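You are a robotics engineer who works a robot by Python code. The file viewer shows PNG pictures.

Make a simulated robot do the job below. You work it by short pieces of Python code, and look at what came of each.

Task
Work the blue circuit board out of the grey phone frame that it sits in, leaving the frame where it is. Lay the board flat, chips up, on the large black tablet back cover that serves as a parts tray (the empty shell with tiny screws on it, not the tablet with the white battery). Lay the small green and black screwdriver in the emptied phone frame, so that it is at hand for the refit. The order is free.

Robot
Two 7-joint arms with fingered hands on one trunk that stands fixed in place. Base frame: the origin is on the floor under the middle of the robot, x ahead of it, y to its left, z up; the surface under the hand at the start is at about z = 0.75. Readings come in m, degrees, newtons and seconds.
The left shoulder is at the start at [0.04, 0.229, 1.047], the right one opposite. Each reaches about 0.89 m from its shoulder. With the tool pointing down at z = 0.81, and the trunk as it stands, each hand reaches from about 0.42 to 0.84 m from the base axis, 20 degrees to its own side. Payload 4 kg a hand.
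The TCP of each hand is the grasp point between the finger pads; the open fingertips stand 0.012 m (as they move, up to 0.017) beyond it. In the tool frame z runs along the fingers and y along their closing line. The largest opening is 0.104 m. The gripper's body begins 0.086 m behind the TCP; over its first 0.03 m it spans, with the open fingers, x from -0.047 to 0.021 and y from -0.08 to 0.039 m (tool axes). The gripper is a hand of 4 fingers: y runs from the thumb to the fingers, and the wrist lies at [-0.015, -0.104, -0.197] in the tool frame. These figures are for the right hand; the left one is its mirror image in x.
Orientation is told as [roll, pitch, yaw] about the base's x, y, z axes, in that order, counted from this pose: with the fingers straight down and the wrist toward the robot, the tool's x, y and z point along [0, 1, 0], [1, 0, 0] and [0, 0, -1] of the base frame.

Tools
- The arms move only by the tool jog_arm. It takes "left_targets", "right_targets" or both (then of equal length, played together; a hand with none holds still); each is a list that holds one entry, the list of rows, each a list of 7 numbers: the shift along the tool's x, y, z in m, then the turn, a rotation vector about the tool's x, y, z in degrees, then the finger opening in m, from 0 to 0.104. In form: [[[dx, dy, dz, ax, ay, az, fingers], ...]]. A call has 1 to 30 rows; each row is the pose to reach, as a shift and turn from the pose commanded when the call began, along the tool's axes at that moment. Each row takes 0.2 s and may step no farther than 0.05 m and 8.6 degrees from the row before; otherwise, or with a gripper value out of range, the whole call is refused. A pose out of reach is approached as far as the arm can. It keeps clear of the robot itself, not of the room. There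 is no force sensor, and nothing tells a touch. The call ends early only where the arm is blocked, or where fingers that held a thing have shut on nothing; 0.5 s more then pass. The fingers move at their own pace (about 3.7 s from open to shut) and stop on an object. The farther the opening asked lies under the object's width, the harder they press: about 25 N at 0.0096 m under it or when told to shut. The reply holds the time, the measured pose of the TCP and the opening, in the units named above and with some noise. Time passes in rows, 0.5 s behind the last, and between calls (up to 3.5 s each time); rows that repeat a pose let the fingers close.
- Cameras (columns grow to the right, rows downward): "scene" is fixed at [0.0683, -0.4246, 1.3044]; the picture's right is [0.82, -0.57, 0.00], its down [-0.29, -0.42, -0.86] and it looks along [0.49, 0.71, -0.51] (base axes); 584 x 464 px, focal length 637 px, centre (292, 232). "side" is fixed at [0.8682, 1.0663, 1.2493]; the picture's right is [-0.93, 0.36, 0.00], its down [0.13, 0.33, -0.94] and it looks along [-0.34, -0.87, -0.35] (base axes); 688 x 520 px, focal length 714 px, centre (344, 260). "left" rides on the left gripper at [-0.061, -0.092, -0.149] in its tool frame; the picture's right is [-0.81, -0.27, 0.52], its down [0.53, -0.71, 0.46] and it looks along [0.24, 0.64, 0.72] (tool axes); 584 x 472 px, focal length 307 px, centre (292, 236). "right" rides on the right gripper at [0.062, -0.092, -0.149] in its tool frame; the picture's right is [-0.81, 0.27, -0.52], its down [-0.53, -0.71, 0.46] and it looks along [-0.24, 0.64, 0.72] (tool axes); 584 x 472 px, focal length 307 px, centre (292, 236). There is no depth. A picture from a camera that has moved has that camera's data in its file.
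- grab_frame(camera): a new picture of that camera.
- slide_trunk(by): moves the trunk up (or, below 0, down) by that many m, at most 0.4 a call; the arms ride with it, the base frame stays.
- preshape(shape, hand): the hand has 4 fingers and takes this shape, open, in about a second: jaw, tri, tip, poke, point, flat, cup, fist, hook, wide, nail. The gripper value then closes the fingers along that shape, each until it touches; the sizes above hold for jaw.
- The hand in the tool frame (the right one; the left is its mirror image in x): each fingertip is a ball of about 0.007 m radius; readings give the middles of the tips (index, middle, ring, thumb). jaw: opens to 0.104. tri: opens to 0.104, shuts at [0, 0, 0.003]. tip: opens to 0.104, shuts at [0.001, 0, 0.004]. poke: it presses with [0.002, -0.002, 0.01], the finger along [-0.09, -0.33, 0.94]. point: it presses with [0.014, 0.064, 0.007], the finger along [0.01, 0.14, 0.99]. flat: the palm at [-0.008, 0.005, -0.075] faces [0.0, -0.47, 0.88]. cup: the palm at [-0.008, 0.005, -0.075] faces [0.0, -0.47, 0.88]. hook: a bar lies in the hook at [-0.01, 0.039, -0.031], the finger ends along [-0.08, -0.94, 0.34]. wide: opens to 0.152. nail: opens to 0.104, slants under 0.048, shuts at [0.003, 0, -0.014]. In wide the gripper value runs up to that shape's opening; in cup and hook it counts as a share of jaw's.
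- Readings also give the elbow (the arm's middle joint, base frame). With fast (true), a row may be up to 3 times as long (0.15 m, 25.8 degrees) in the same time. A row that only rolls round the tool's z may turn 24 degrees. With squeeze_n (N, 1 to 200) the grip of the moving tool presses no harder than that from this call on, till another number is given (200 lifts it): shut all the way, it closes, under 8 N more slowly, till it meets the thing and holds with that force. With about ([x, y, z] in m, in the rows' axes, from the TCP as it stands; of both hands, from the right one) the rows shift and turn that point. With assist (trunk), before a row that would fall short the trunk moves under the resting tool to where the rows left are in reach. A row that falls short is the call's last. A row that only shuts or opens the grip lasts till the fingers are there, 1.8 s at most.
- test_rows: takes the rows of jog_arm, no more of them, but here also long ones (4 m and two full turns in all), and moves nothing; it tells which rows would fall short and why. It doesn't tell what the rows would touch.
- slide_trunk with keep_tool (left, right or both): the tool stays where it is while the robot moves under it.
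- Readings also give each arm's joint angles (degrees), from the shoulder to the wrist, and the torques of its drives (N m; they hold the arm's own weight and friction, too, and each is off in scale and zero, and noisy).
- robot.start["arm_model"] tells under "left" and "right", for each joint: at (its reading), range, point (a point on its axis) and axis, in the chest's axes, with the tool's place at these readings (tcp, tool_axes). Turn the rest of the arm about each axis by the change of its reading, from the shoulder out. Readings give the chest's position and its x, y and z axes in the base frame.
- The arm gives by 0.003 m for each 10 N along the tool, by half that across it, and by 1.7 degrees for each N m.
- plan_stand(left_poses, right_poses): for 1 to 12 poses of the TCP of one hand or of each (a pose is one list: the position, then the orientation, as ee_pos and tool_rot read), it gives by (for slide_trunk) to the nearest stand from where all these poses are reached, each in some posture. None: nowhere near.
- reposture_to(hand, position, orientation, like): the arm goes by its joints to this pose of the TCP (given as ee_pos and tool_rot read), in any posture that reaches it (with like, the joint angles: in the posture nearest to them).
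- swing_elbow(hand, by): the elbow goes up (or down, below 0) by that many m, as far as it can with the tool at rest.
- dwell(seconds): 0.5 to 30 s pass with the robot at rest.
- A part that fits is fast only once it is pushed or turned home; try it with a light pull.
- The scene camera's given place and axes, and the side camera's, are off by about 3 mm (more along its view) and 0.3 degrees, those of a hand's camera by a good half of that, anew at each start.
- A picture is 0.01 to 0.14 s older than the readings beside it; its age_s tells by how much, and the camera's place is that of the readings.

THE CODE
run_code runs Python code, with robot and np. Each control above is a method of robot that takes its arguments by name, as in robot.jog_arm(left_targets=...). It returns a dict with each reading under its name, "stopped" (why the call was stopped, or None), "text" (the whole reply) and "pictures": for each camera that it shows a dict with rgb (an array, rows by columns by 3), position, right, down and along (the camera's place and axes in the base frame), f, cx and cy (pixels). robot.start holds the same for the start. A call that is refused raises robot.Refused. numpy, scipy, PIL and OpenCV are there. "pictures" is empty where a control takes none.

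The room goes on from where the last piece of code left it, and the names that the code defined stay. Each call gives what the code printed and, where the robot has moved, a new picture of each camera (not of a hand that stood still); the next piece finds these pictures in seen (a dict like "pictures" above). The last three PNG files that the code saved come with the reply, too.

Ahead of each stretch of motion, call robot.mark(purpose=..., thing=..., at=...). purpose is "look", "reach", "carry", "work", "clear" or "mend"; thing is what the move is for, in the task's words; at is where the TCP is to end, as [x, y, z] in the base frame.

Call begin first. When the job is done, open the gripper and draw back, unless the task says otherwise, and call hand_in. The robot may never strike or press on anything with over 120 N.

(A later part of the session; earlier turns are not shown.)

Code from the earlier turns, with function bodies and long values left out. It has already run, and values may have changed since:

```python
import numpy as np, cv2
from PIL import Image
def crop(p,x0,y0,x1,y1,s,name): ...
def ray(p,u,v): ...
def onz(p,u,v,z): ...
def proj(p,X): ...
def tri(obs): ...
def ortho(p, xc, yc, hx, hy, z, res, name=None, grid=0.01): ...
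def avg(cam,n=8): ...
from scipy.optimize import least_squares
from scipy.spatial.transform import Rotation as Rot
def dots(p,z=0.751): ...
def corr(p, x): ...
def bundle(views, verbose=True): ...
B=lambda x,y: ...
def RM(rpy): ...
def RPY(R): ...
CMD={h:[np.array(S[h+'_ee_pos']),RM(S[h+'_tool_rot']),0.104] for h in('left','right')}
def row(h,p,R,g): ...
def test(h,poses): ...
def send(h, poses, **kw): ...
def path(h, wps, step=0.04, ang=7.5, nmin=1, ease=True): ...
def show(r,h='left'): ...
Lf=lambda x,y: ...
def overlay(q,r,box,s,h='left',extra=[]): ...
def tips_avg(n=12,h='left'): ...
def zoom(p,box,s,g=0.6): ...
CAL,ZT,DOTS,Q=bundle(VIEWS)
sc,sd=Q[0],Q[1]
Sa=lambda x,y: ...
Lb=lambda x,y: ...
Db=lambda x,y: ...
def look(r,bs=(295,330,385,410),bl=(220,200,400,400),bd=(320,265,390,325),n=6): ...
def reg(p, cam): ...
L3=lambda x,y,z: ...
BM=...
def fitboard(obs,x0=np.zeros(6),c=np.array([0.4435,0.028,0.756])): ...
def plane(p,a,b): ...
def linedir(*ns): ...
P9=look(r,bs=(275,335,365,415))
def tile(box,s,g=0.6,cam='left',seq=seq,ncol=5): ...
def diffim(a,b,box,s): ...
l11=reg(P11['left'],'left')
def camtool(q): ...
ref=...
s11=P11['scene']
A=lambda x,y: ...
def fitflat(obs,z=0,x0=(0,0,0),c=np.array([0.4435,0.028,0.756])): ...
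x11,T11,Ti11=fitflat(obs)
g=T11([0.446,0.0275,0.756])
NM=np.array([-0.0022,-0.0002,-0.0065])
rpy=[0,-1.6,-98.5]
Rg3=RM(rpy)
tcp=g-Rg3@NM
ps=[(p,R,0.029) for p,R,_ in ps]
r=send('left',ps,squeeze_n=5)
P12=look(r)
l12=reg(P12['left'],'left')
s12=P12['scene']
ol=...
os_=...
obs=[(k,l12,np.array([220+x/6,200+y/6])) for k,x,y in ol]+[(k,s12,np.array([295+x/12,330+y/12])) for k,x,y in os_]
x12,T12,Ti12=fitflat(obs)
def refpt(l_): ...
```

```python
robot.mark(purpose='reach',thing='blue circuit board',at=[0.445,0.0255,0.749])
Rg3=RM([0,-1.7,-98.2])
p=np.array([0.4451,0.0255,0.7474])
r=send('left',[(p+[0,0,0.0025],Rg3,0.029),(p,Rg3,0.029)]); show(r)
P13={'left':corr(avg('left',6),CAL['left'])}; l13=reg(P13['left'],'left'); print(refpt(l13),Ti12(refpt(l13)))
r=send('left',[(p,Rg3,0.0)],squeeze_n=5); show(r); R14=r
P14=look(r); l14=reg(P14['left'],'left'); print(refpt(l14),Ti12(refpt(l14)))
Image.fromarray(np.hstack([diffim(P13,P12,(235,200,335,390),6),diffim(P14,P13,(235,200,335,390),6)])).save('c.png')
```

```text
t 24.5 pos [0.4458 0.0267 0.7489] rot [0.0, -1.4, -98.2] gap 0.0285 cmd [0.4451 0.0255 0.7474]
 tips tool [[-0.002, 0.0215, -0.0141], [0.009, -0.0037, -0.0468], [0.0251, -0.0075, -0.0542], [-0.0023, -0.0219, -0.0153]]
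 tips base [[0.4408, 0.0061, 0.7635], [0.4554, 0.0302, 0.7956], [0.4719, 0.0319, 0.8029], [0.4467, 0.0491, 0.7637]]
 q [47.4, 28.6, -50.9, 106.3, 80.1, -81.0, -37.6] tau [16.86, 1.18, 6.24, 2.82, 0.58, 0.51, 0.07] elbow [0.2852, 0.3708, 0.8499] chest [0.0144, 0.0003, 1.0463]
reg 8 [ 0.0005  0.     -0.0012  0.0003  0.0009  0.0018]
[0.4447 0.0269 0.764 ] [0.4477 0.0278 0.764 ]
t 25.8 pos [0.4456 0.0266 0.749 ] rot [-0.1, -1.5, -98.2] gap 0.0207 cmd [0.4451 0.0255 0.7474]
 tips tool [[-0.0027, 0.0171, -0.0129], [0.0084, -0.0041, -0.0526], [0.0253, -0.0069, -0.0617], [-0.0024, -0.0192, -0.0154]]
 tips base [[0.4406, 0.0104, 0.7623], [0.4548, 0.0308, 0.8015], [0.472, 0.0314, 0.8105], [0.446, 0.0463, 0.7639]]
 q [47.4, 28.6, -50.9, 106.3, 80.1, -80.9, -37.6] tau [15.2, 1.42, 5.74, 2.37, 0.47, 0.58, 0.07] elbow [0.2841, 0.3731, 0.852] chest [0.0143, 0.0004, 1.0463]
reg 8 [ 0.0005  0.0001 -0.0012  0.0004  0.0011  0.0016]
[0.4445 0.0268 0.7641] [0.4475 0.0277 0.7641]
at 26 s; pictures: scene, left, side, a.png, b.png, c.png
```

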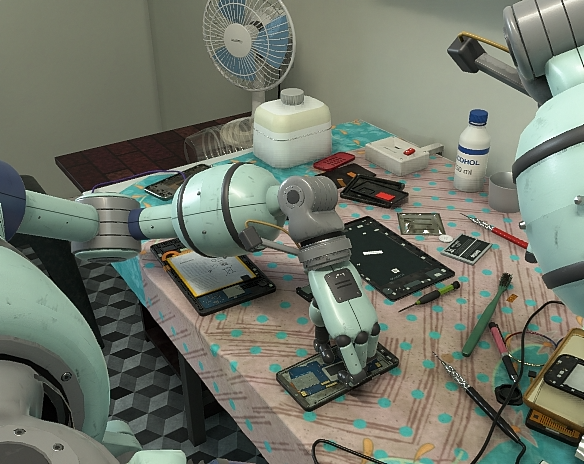

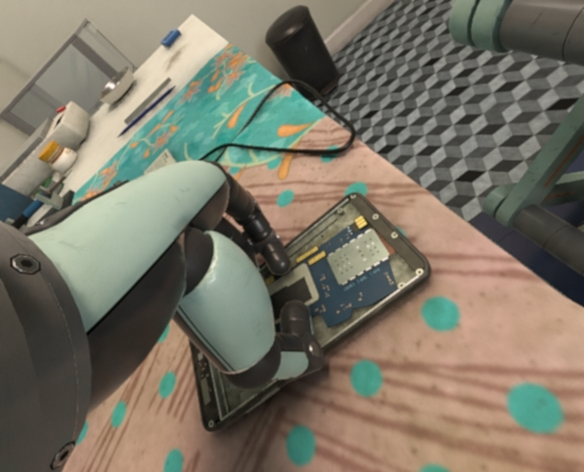

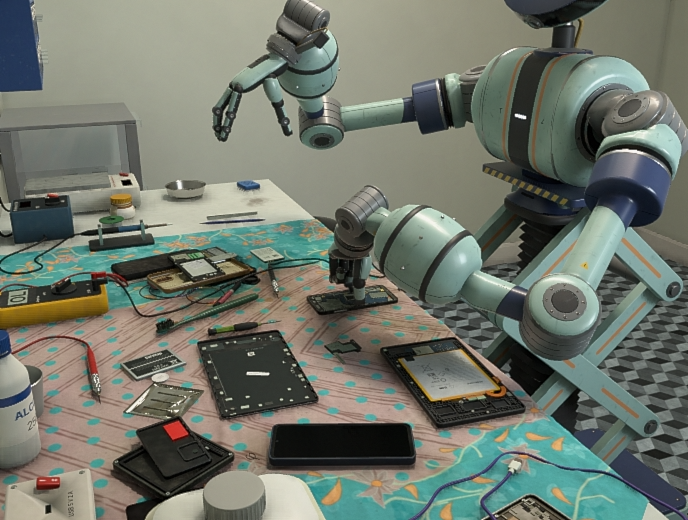

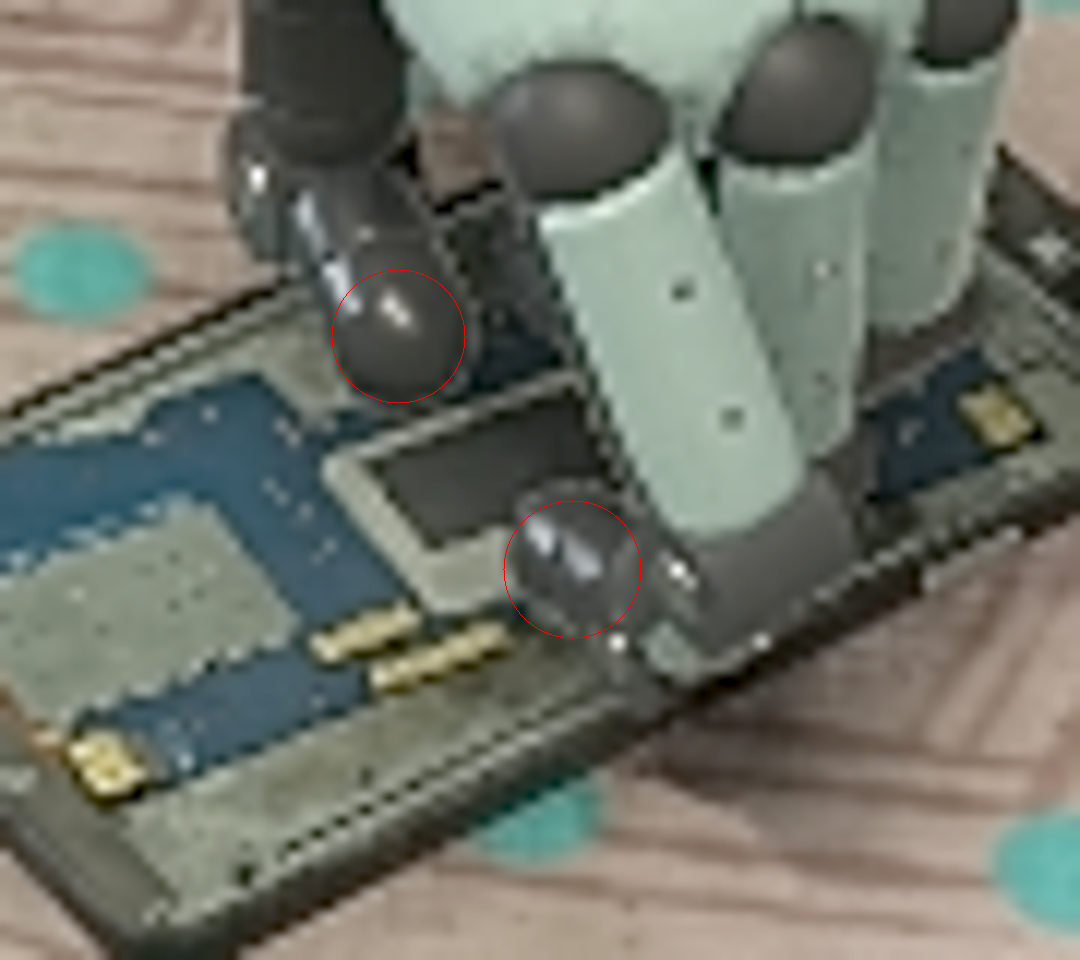

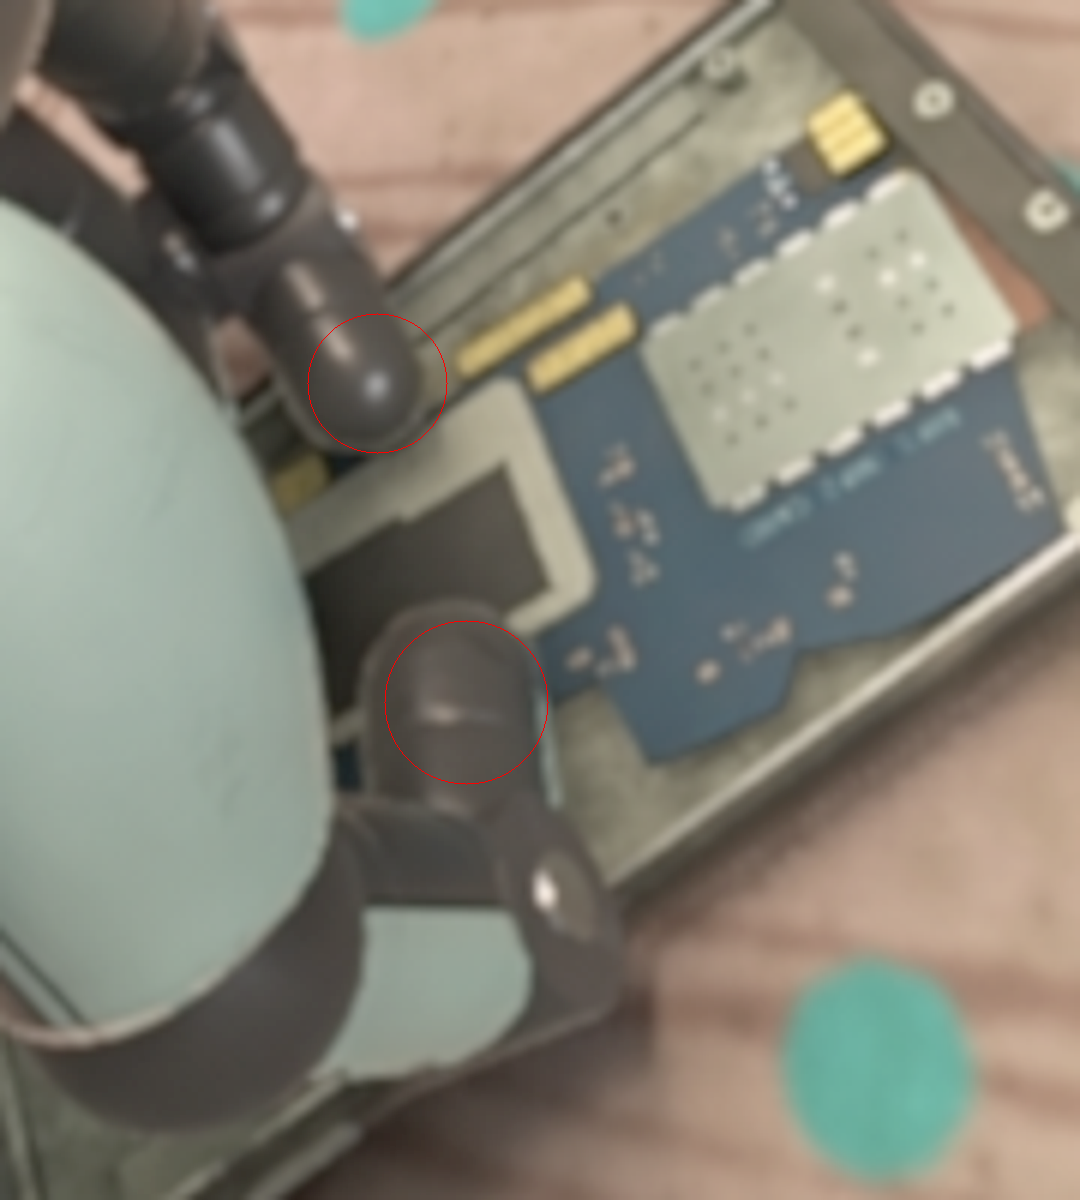

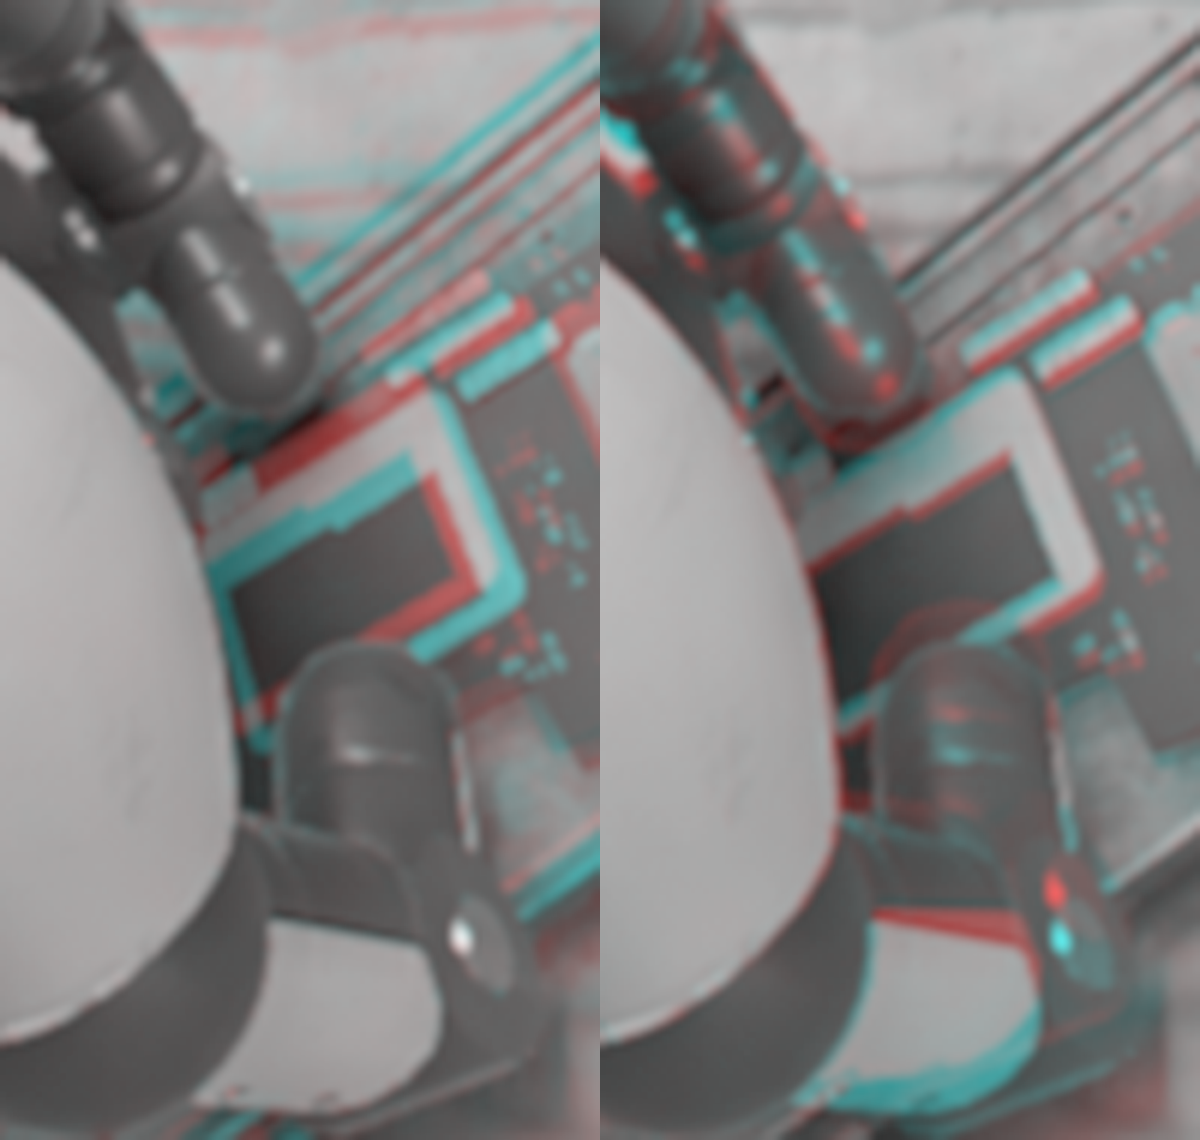

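```python
robot.mark(purpose='carry',thing='blue circuit board',at=[0.445,0.0255,0.772])
r=send('left',[(np.array([0.4451,0.0255,z]),Rg3,0.0) for z in (0.7515,0.758,0.765,0.772)],squeeze_n=5); show(r); R15=r
P15=look(r,bs=(270,315,405,420),bl=(200,190,440,420),bd=(300,255,405,325))
```

```text
STOPPED stopped in row 3 (left hand): the held thing left the tool; the commanded pose is now the measured one
t 26.8 pos [0.4453 0.0248 0.7651] rot [0.0, -1.5, -98.2] gap 0.0086 cmd [0.4453 0.0248 0.7651]
 tips tool [[-0.0027, 0.0094, -0.0144], [0.008, -0.0033, -0.048], [0.0251, -0.007, -0.0553], [-0.0029, -0.0135, -0.0148]]
 tips base [[0.4413, 0.0163, 0.7797], [0.4539, 0.0282, 0.813], [0.4713, 0.0296, 0.8202], [0.4444, 0.039, 0.7795]]
 q [48.7, 28.6, -50.2, 107.2, 81.1, -82.2, -36.1] tau [16.92, 1.17, 7.19, 3.12, 0.77, 0.58, 0.16] elbow [0.2868, 0.3718, 0.8535] chest [0.0146, 0.0003, 1.0463]
at 27 s; pictures: scene, left, side, a.png, b.png, c.png
```

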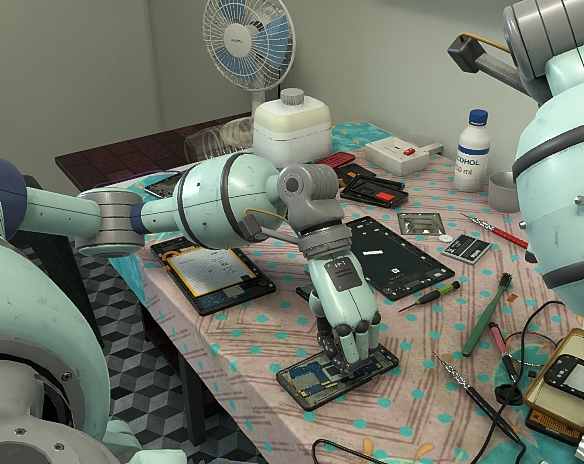

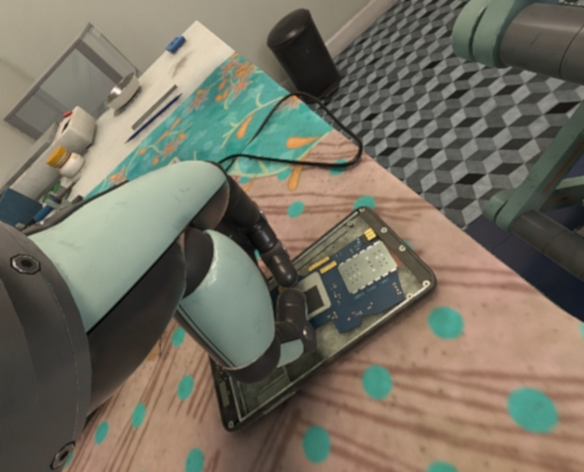

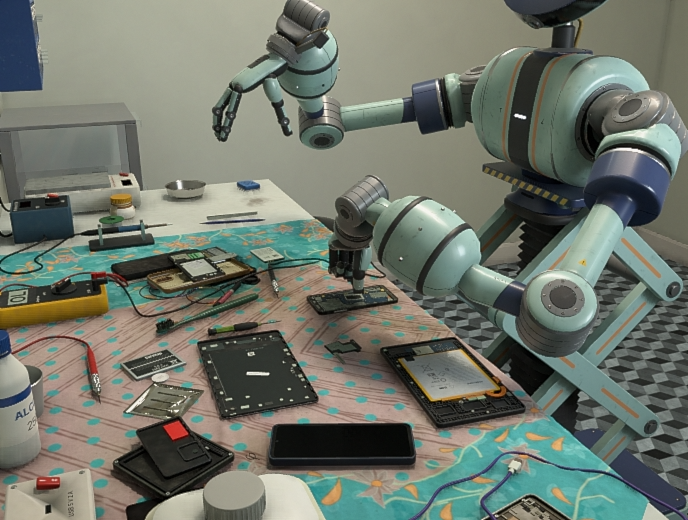

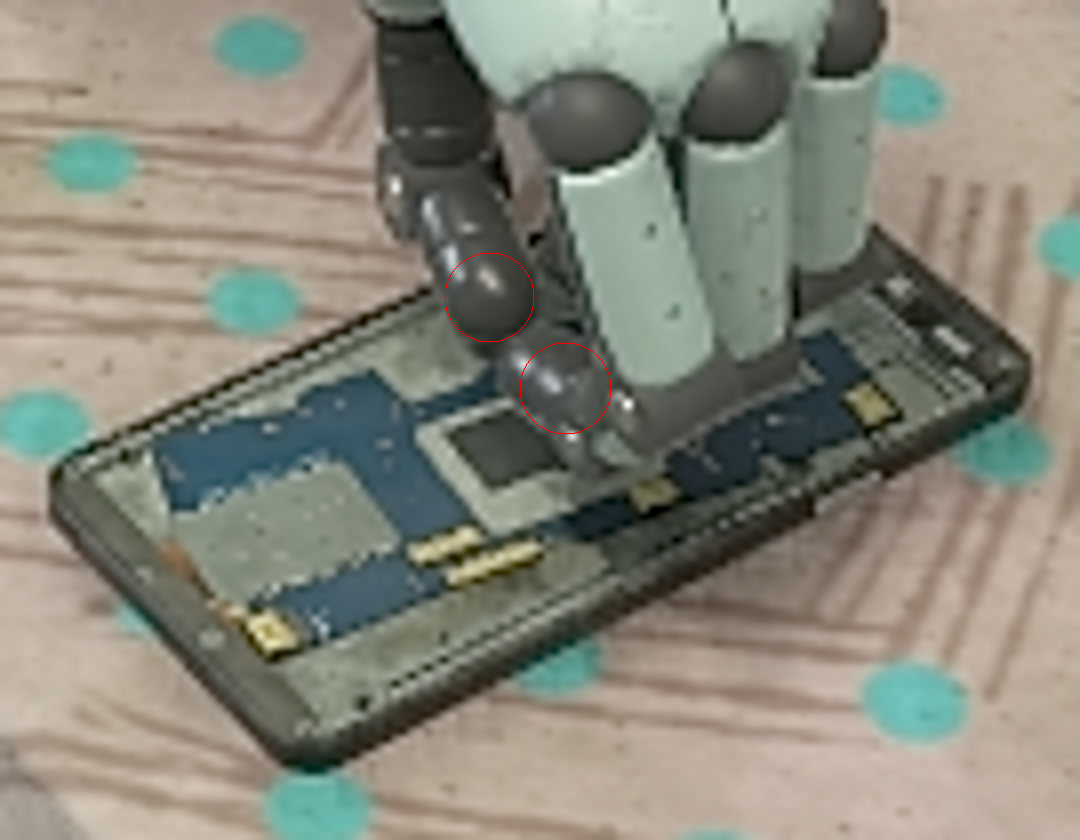

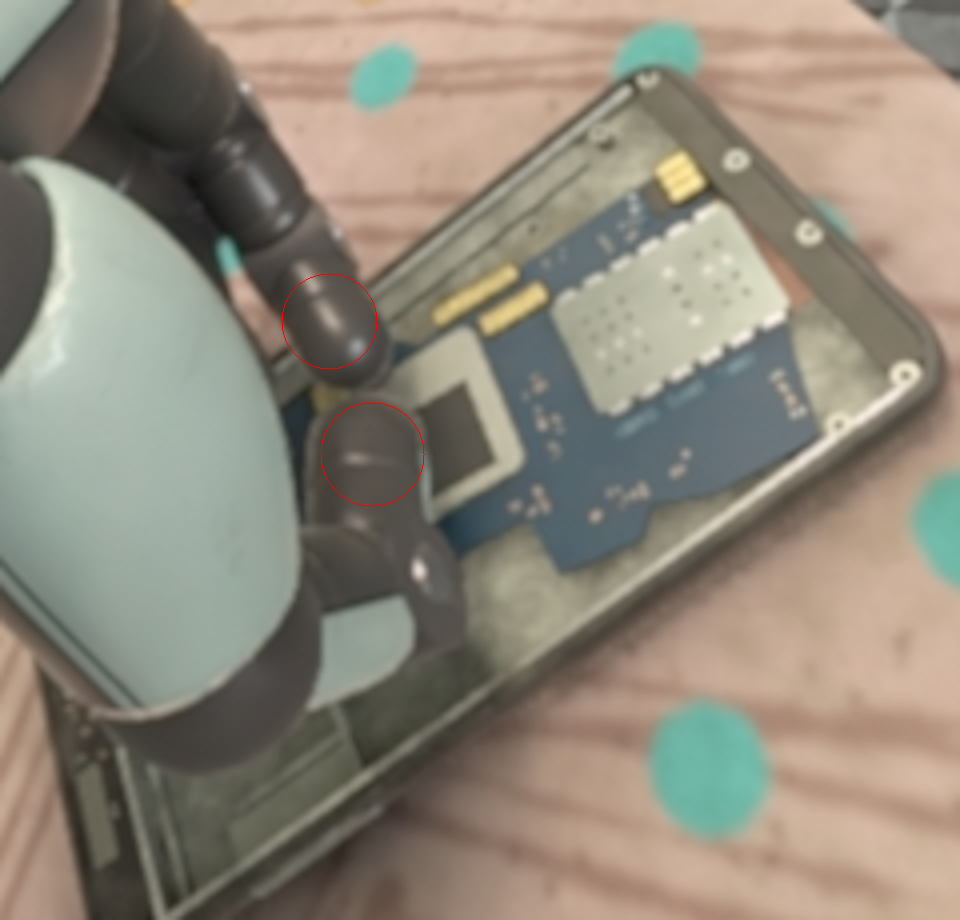

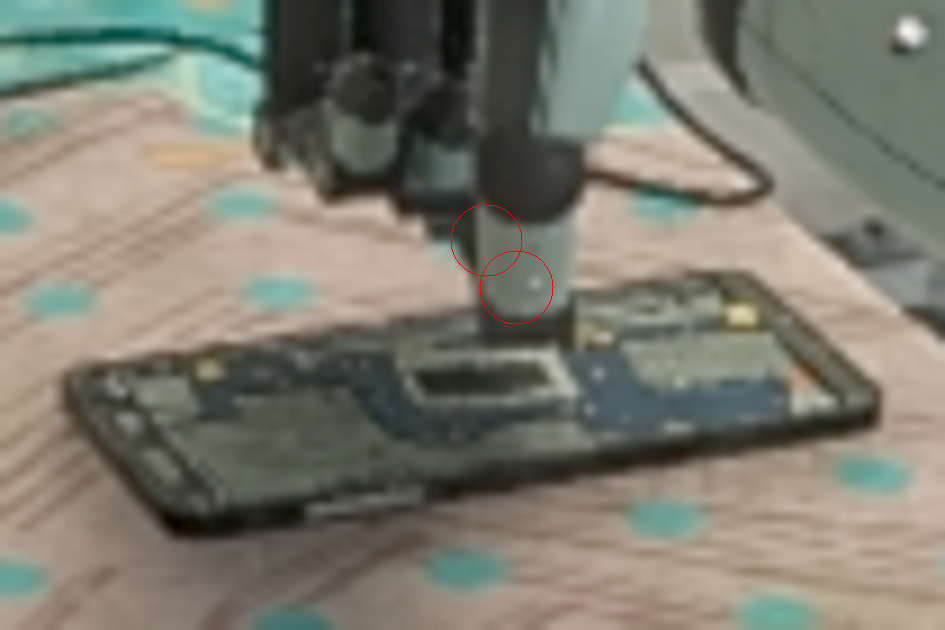

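```python
l15=reg(P15['left'],'left'); print('ref now',refpt(l15),'cmd',CMD['left'][0])
off=CMD['left'][0]-refpt(l15); print(off)
p=np.array([0.4432,0.0272,0.7630])+off; print(p)
Rg4=RM([0,-0.5,-98.2])
robot.mark(purpose='mend',thing='blue circuit board',at=[float(v) for v in p])
r=send('left',[(p+[0,0,dz],Rg4,0.029) for dz in (0.0155,0.0135,0.0115,0.0095,0.0075,0.0055,0.0025,0)],squeeze_n=12); show(r); R16=r
P16=look(r); l16=reg(P16['left'],'left'); print(refpt(l16))
```

```text
reg 10 [-0.0002  0.0003 -0.      0.0001  0.0014  0.0004]
ref now [0.4445 0.0272 0.7798] cmd [0.4453 0.0248 0.7651]
[ 0.0008 -0.0024 -0.0147]
[0.444  0.0248 0.7483]
t 29.1 pos [0.4449 0.0267 0.7483] rot [-0.3, -0.7, -98.2] gap 0.0292 cmd [0.444  0.0248 0.7483]
 tips tool [[-0.0019, 0.0223, -0.0141], [0.008, -0.0033, -0.048], [0.0251, -0.007, -0.0553], [-0.0029, -0.0233, -0.015]]
 tips base [[0.4399, 0.0051, 0.7627], [0.4536, 0.0294, 0.7962], [0.4711, 0.0307, 0.8034], [0.4455, 0.0503, 0.763]]
 q [47.7, 28.5, -51.3, 106.6, 79.6, -81.6, -36.8] tau [16.08, 0.31, 6.38, 3.31, 0.6, 0.58, 0.05] elbow [0.2836, 0.3732, 0.8508] chest [0.0144, 0.0004, 1.0463]
reg 8 [ 0.0004  0.0006  0.0004 -0.0003  0.001   0.0002]
[0.443  0.0272 0.7639]
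at 29 s; pictures: scene, left, side, a.png, b.png, c.png
```

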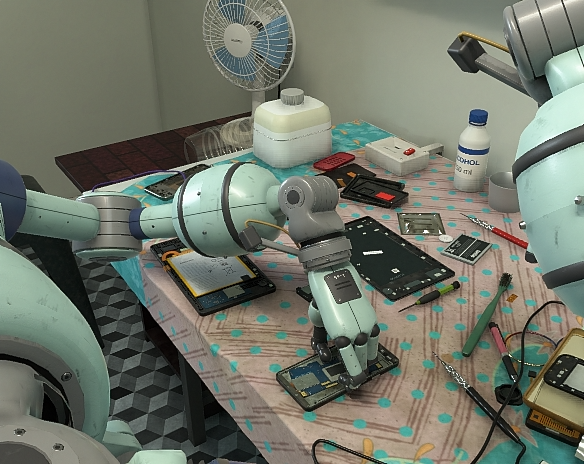

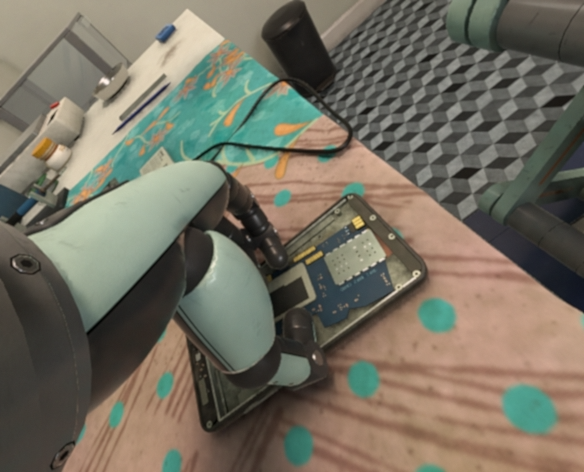

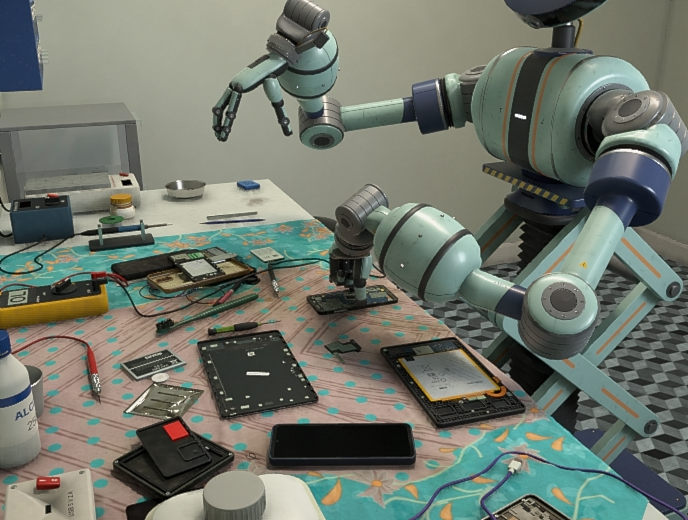

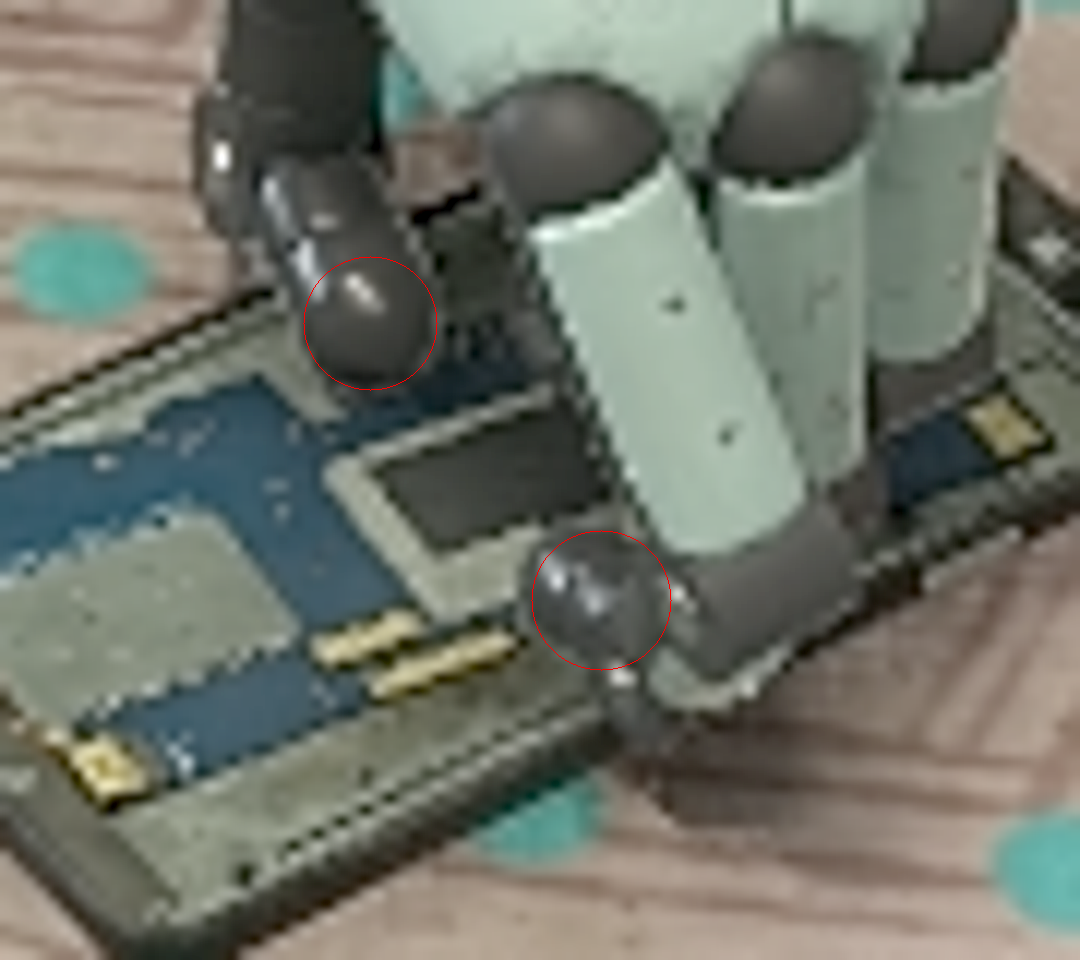

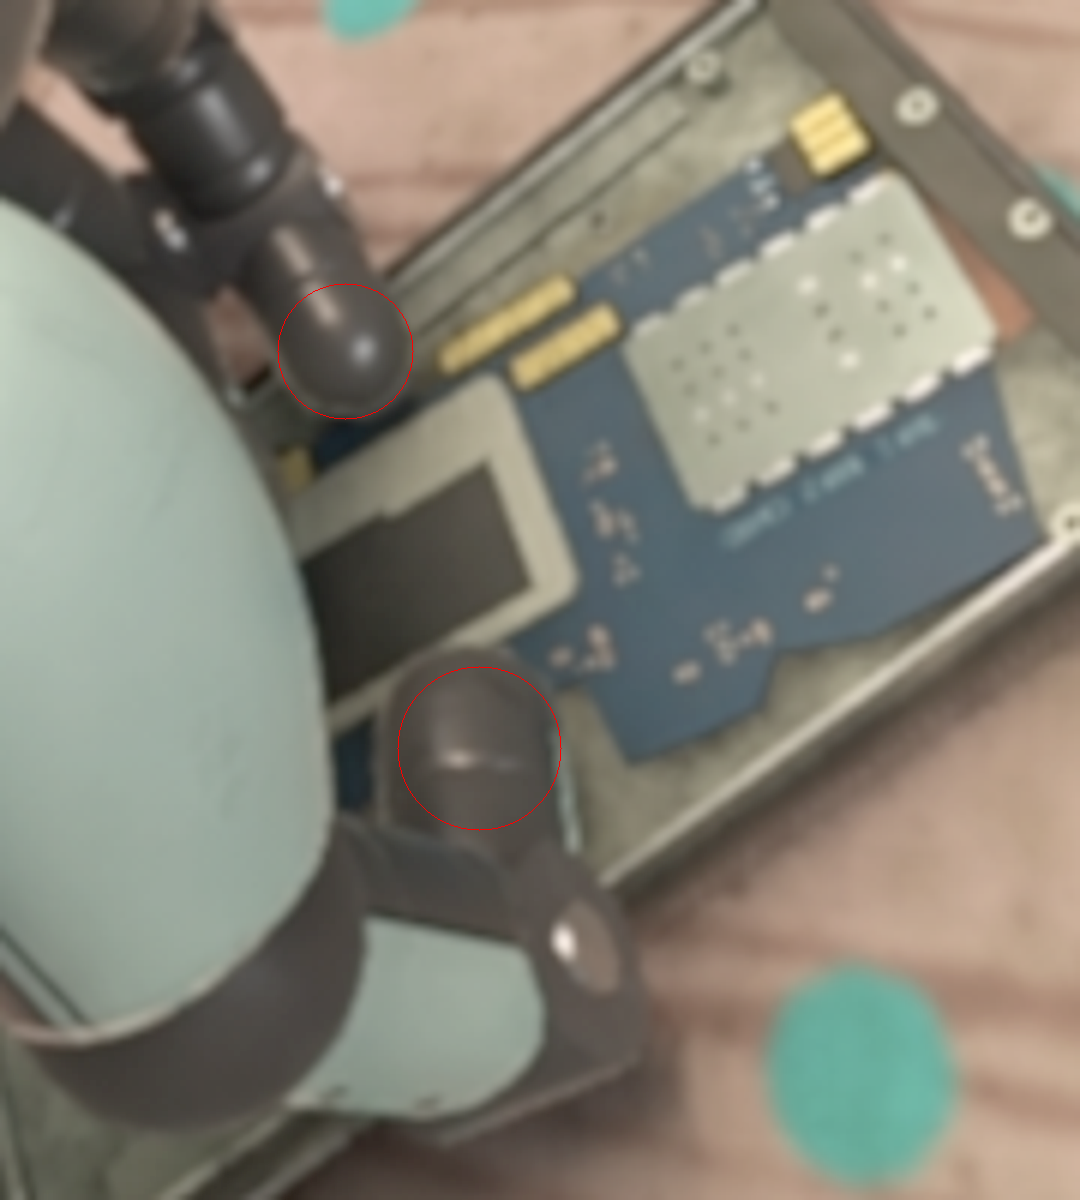

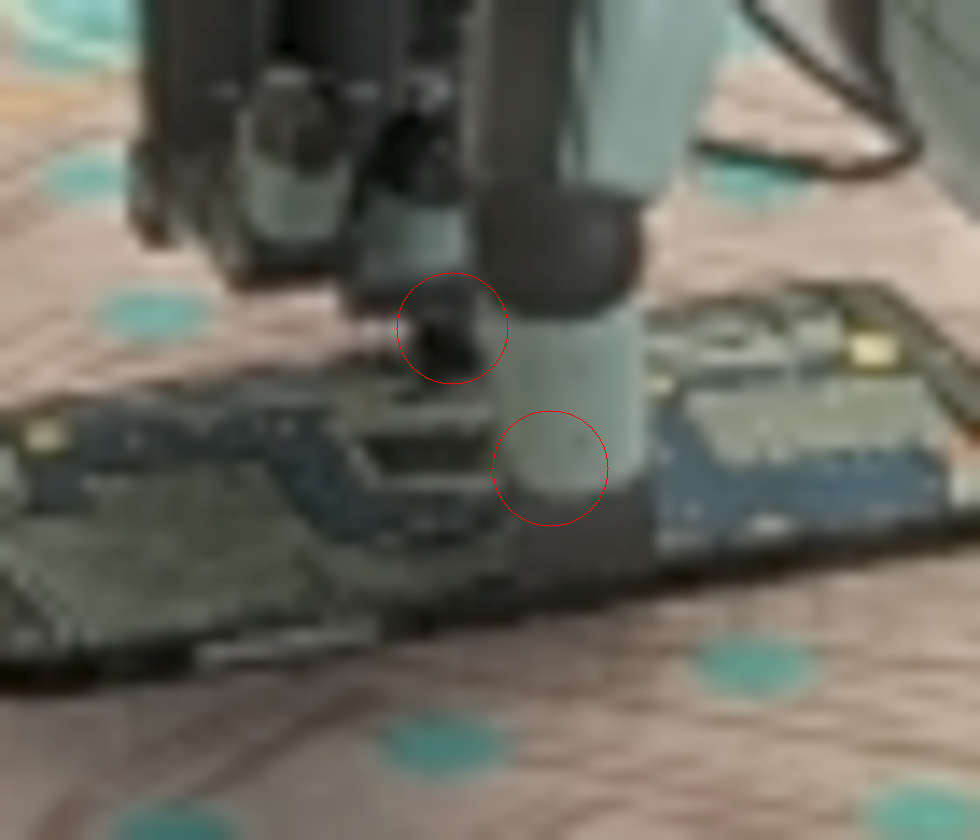

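```python
robot.mark(purpose='reach',thing='blue circuit board',at=[float(v) for v in p])
r=send('left',[(p,Rg4,0.0),(p,Rg4,0.0)],squeeze_n=12); show(r); R17=r
P17=look(r); l17=reg(P17['left'],'left'); print(refpt(l17))
Image.fromarray(np.hstack([diffim(P17,P14,(235,200,335,390),6),diffim(P17,P16,(235,200,335,390),6)])).save('c.png')
```

```text
t 30.4 pos [0.4452 0.027  0.7484] rot [-0.2, -0.7, -98.1] gap 0.0208 cmd [0.444  0.0248 0.7483]
 tips tool [[-0.0029, 0.0167, -0.0139], [0.0083, -0.0022, -0.0525], [0.025, -0.0056, -0.0596], [-0.0032, -0.0197, -0.0149]]
 tips base [[0.44, 0.011, 0.7625], [0.454, 0.0286, 0.8008], [0.471, 0.0297, 0.8078], [0.4449, 0.0471, 0.7631]]
 q [47.7, 28.5, -51.3, 106.6, 79.7, -81.5, -36.9] tau [15.98, 2.44, 6.05, 2.72, 0.61, 0.34, 0.11] elbow [0.2834, 0.3713, 0.8495] chest [0.0144, 0.0004, 1.0463]
reg 8 [ 0.0004  0.0005  0.0004 -0.0002  0.0015  0.0006]
[0.4433 0.0274 0.764 ]
at 30 s; pictures: scene, left, side, a.png, b.png, c.png
```

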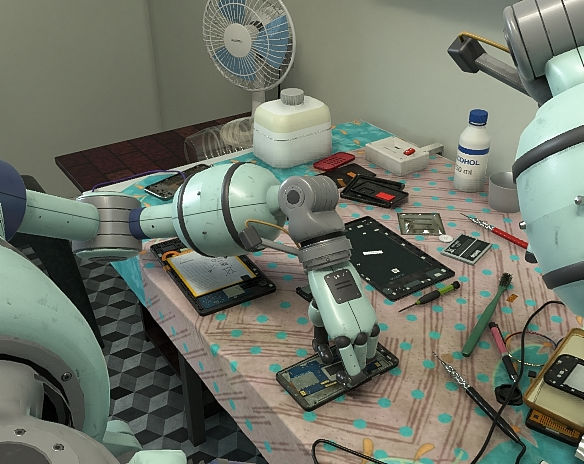

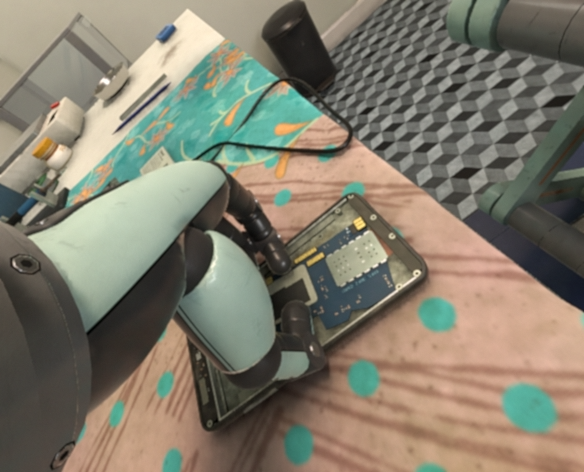

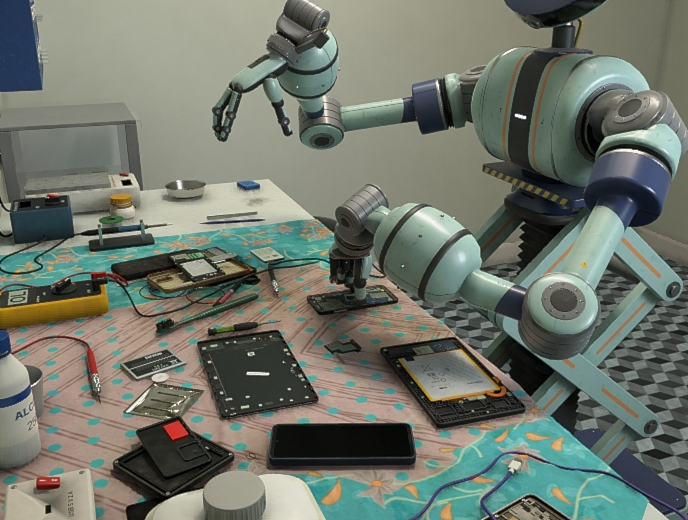

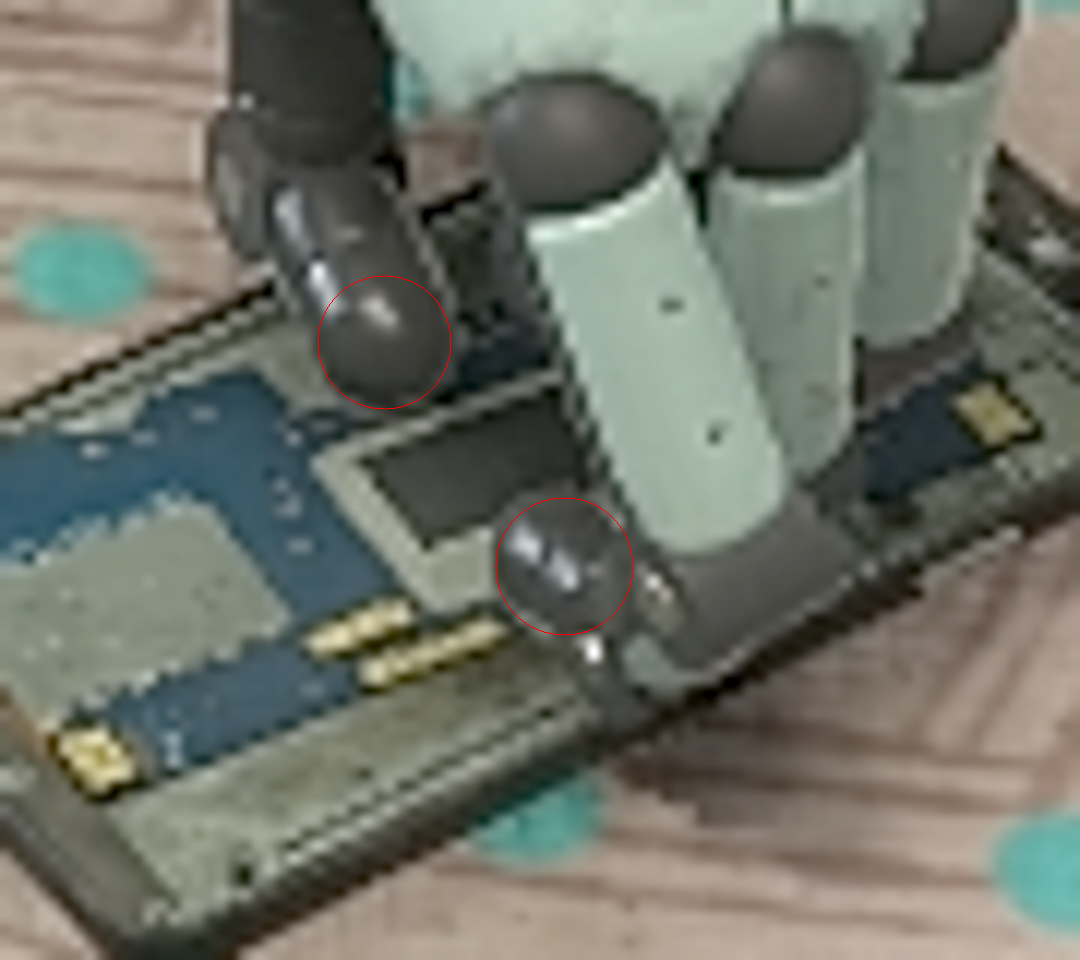

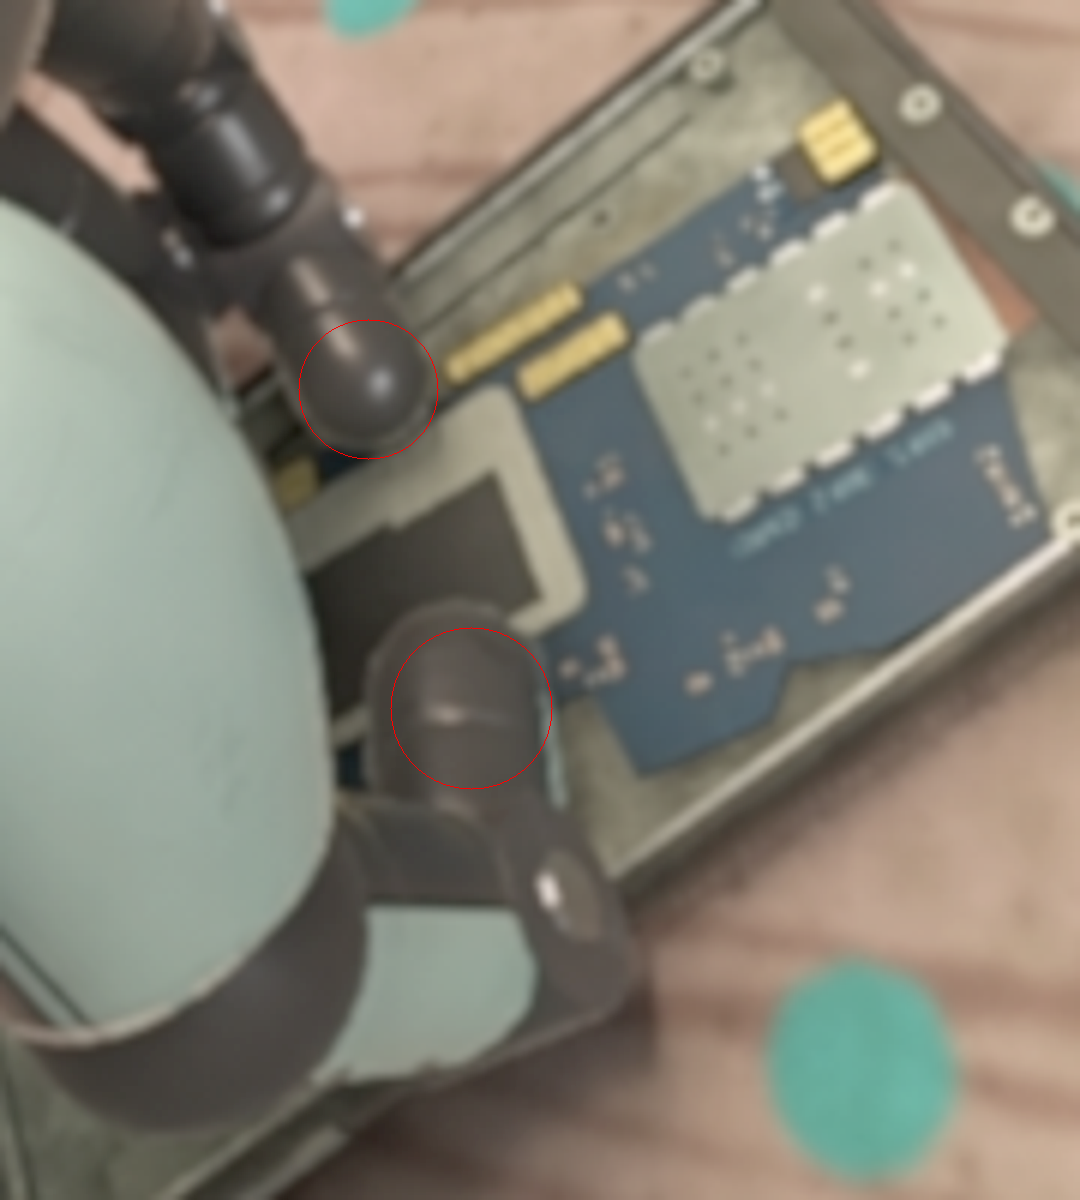

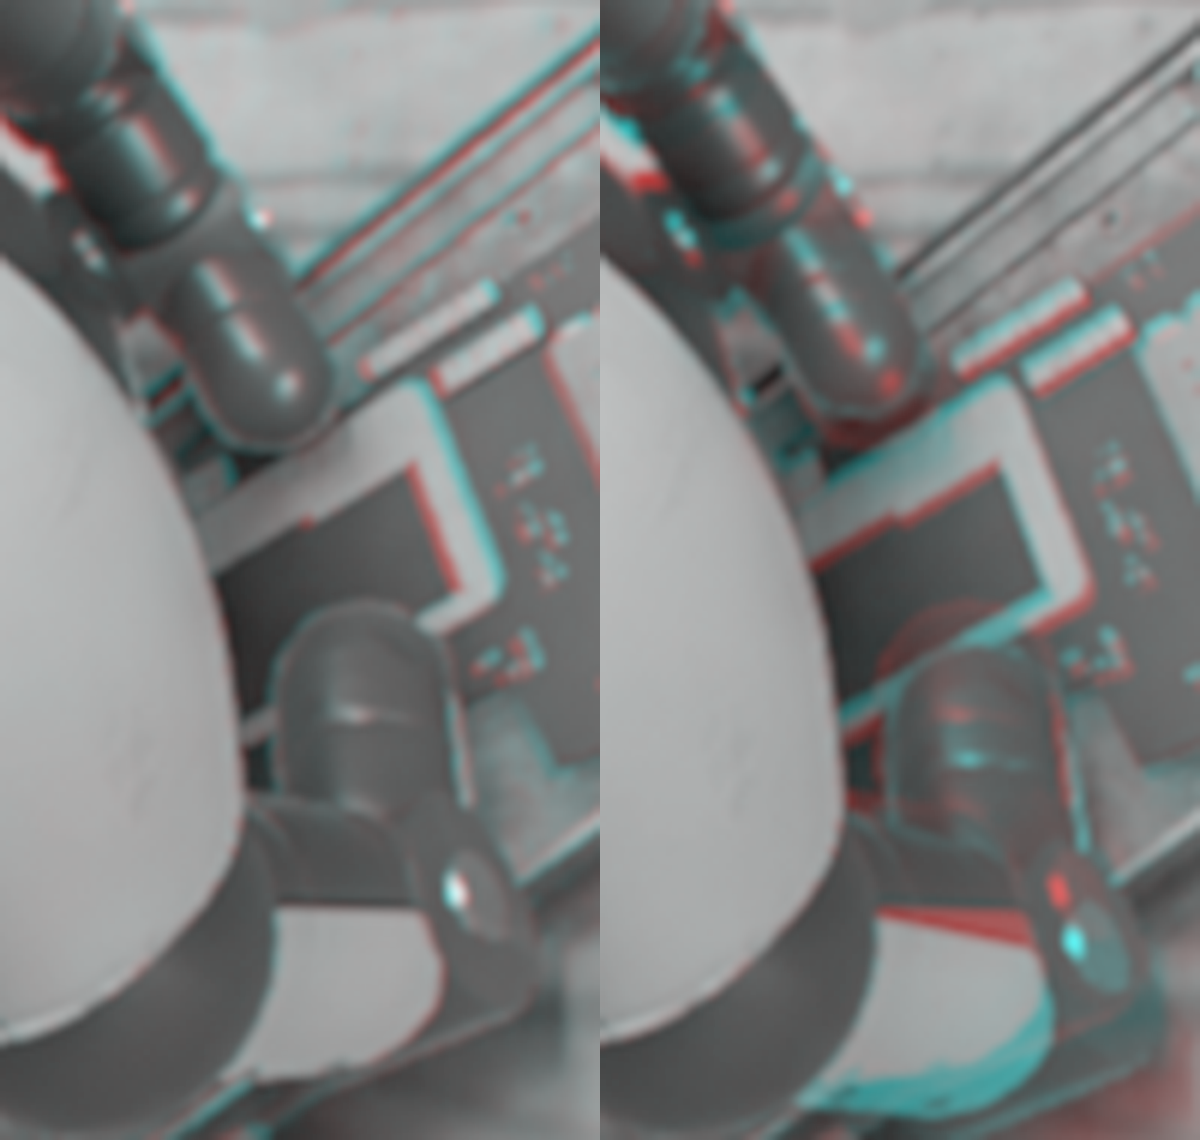

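```python
p1=p+[0.005,0.0034,0]
robot.mark(purpose='work',thing='blue circuit board',at=[float(v) for v in p1+[0,0,0.005]])
ps=[(p+(p1-p)*t,RM([0,-0.5+0.5*t,-98.2+7.7*t]),0.0) for t in (0.2,0.5,0.8,1.0)]
Rg5=RM([0,0,-90.5])
ps+=[(p1+[0,0,dz],Rg5,0.0) for dz in (0.0005,0.001,0.0015,0.002,0.0027,0.0037,0.005)]
r=send('left',ps,squeeze_n=12); show(r); R18=r
P18=look(r,bs=(270,315,405,420),bl=(220,200,400,400),bd=(300,255,405,325)); l18=reg(P18['left'],'left'); print(refpt(l18))
```

```text
STOPPED stopped in row 4 (left hand): the held thing left the tool; the commanded pose is now the measured one
t 31.4 pos [0.4478 0.029  0.7498] rot [0.0, -0.1, -91.9] gap 0.0058 cmd [0.4478 0.029  0.7498]
 tips tool [[-0.0039, 0.0088, -0.0146], [0.0078, -0.0036, -0.0476], [0.0259, -0.0069, -0.056], [-0.0024, -0.0116, -0.0161]]
 tips base [[0.4436, 0.0204, 0.7644], [0.4557, 0.0324, 0.7974], [0.4739, 0.0351, 0.8058], [0.4458, 0.0407, 0.7659]]
 q [47.0, 29.4, -51.0, 108.7, 75.9, -80.0, -30.4] tau [15.84, 1.3, 5.65, 2.63, 0.35, 0.28, 0.05] elbow [0.2809, 0.3793, 0.8488] chest [0.0142, 0.0004, 1.0463]
reg 10 [ 0.0002  0.0001 -0.0006  0.0006  0.     -0.0002]
[0.4468 0.0293 0.7646]
at 31 s; pictures: scene, left, side, a.png, b.png, c.png
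```

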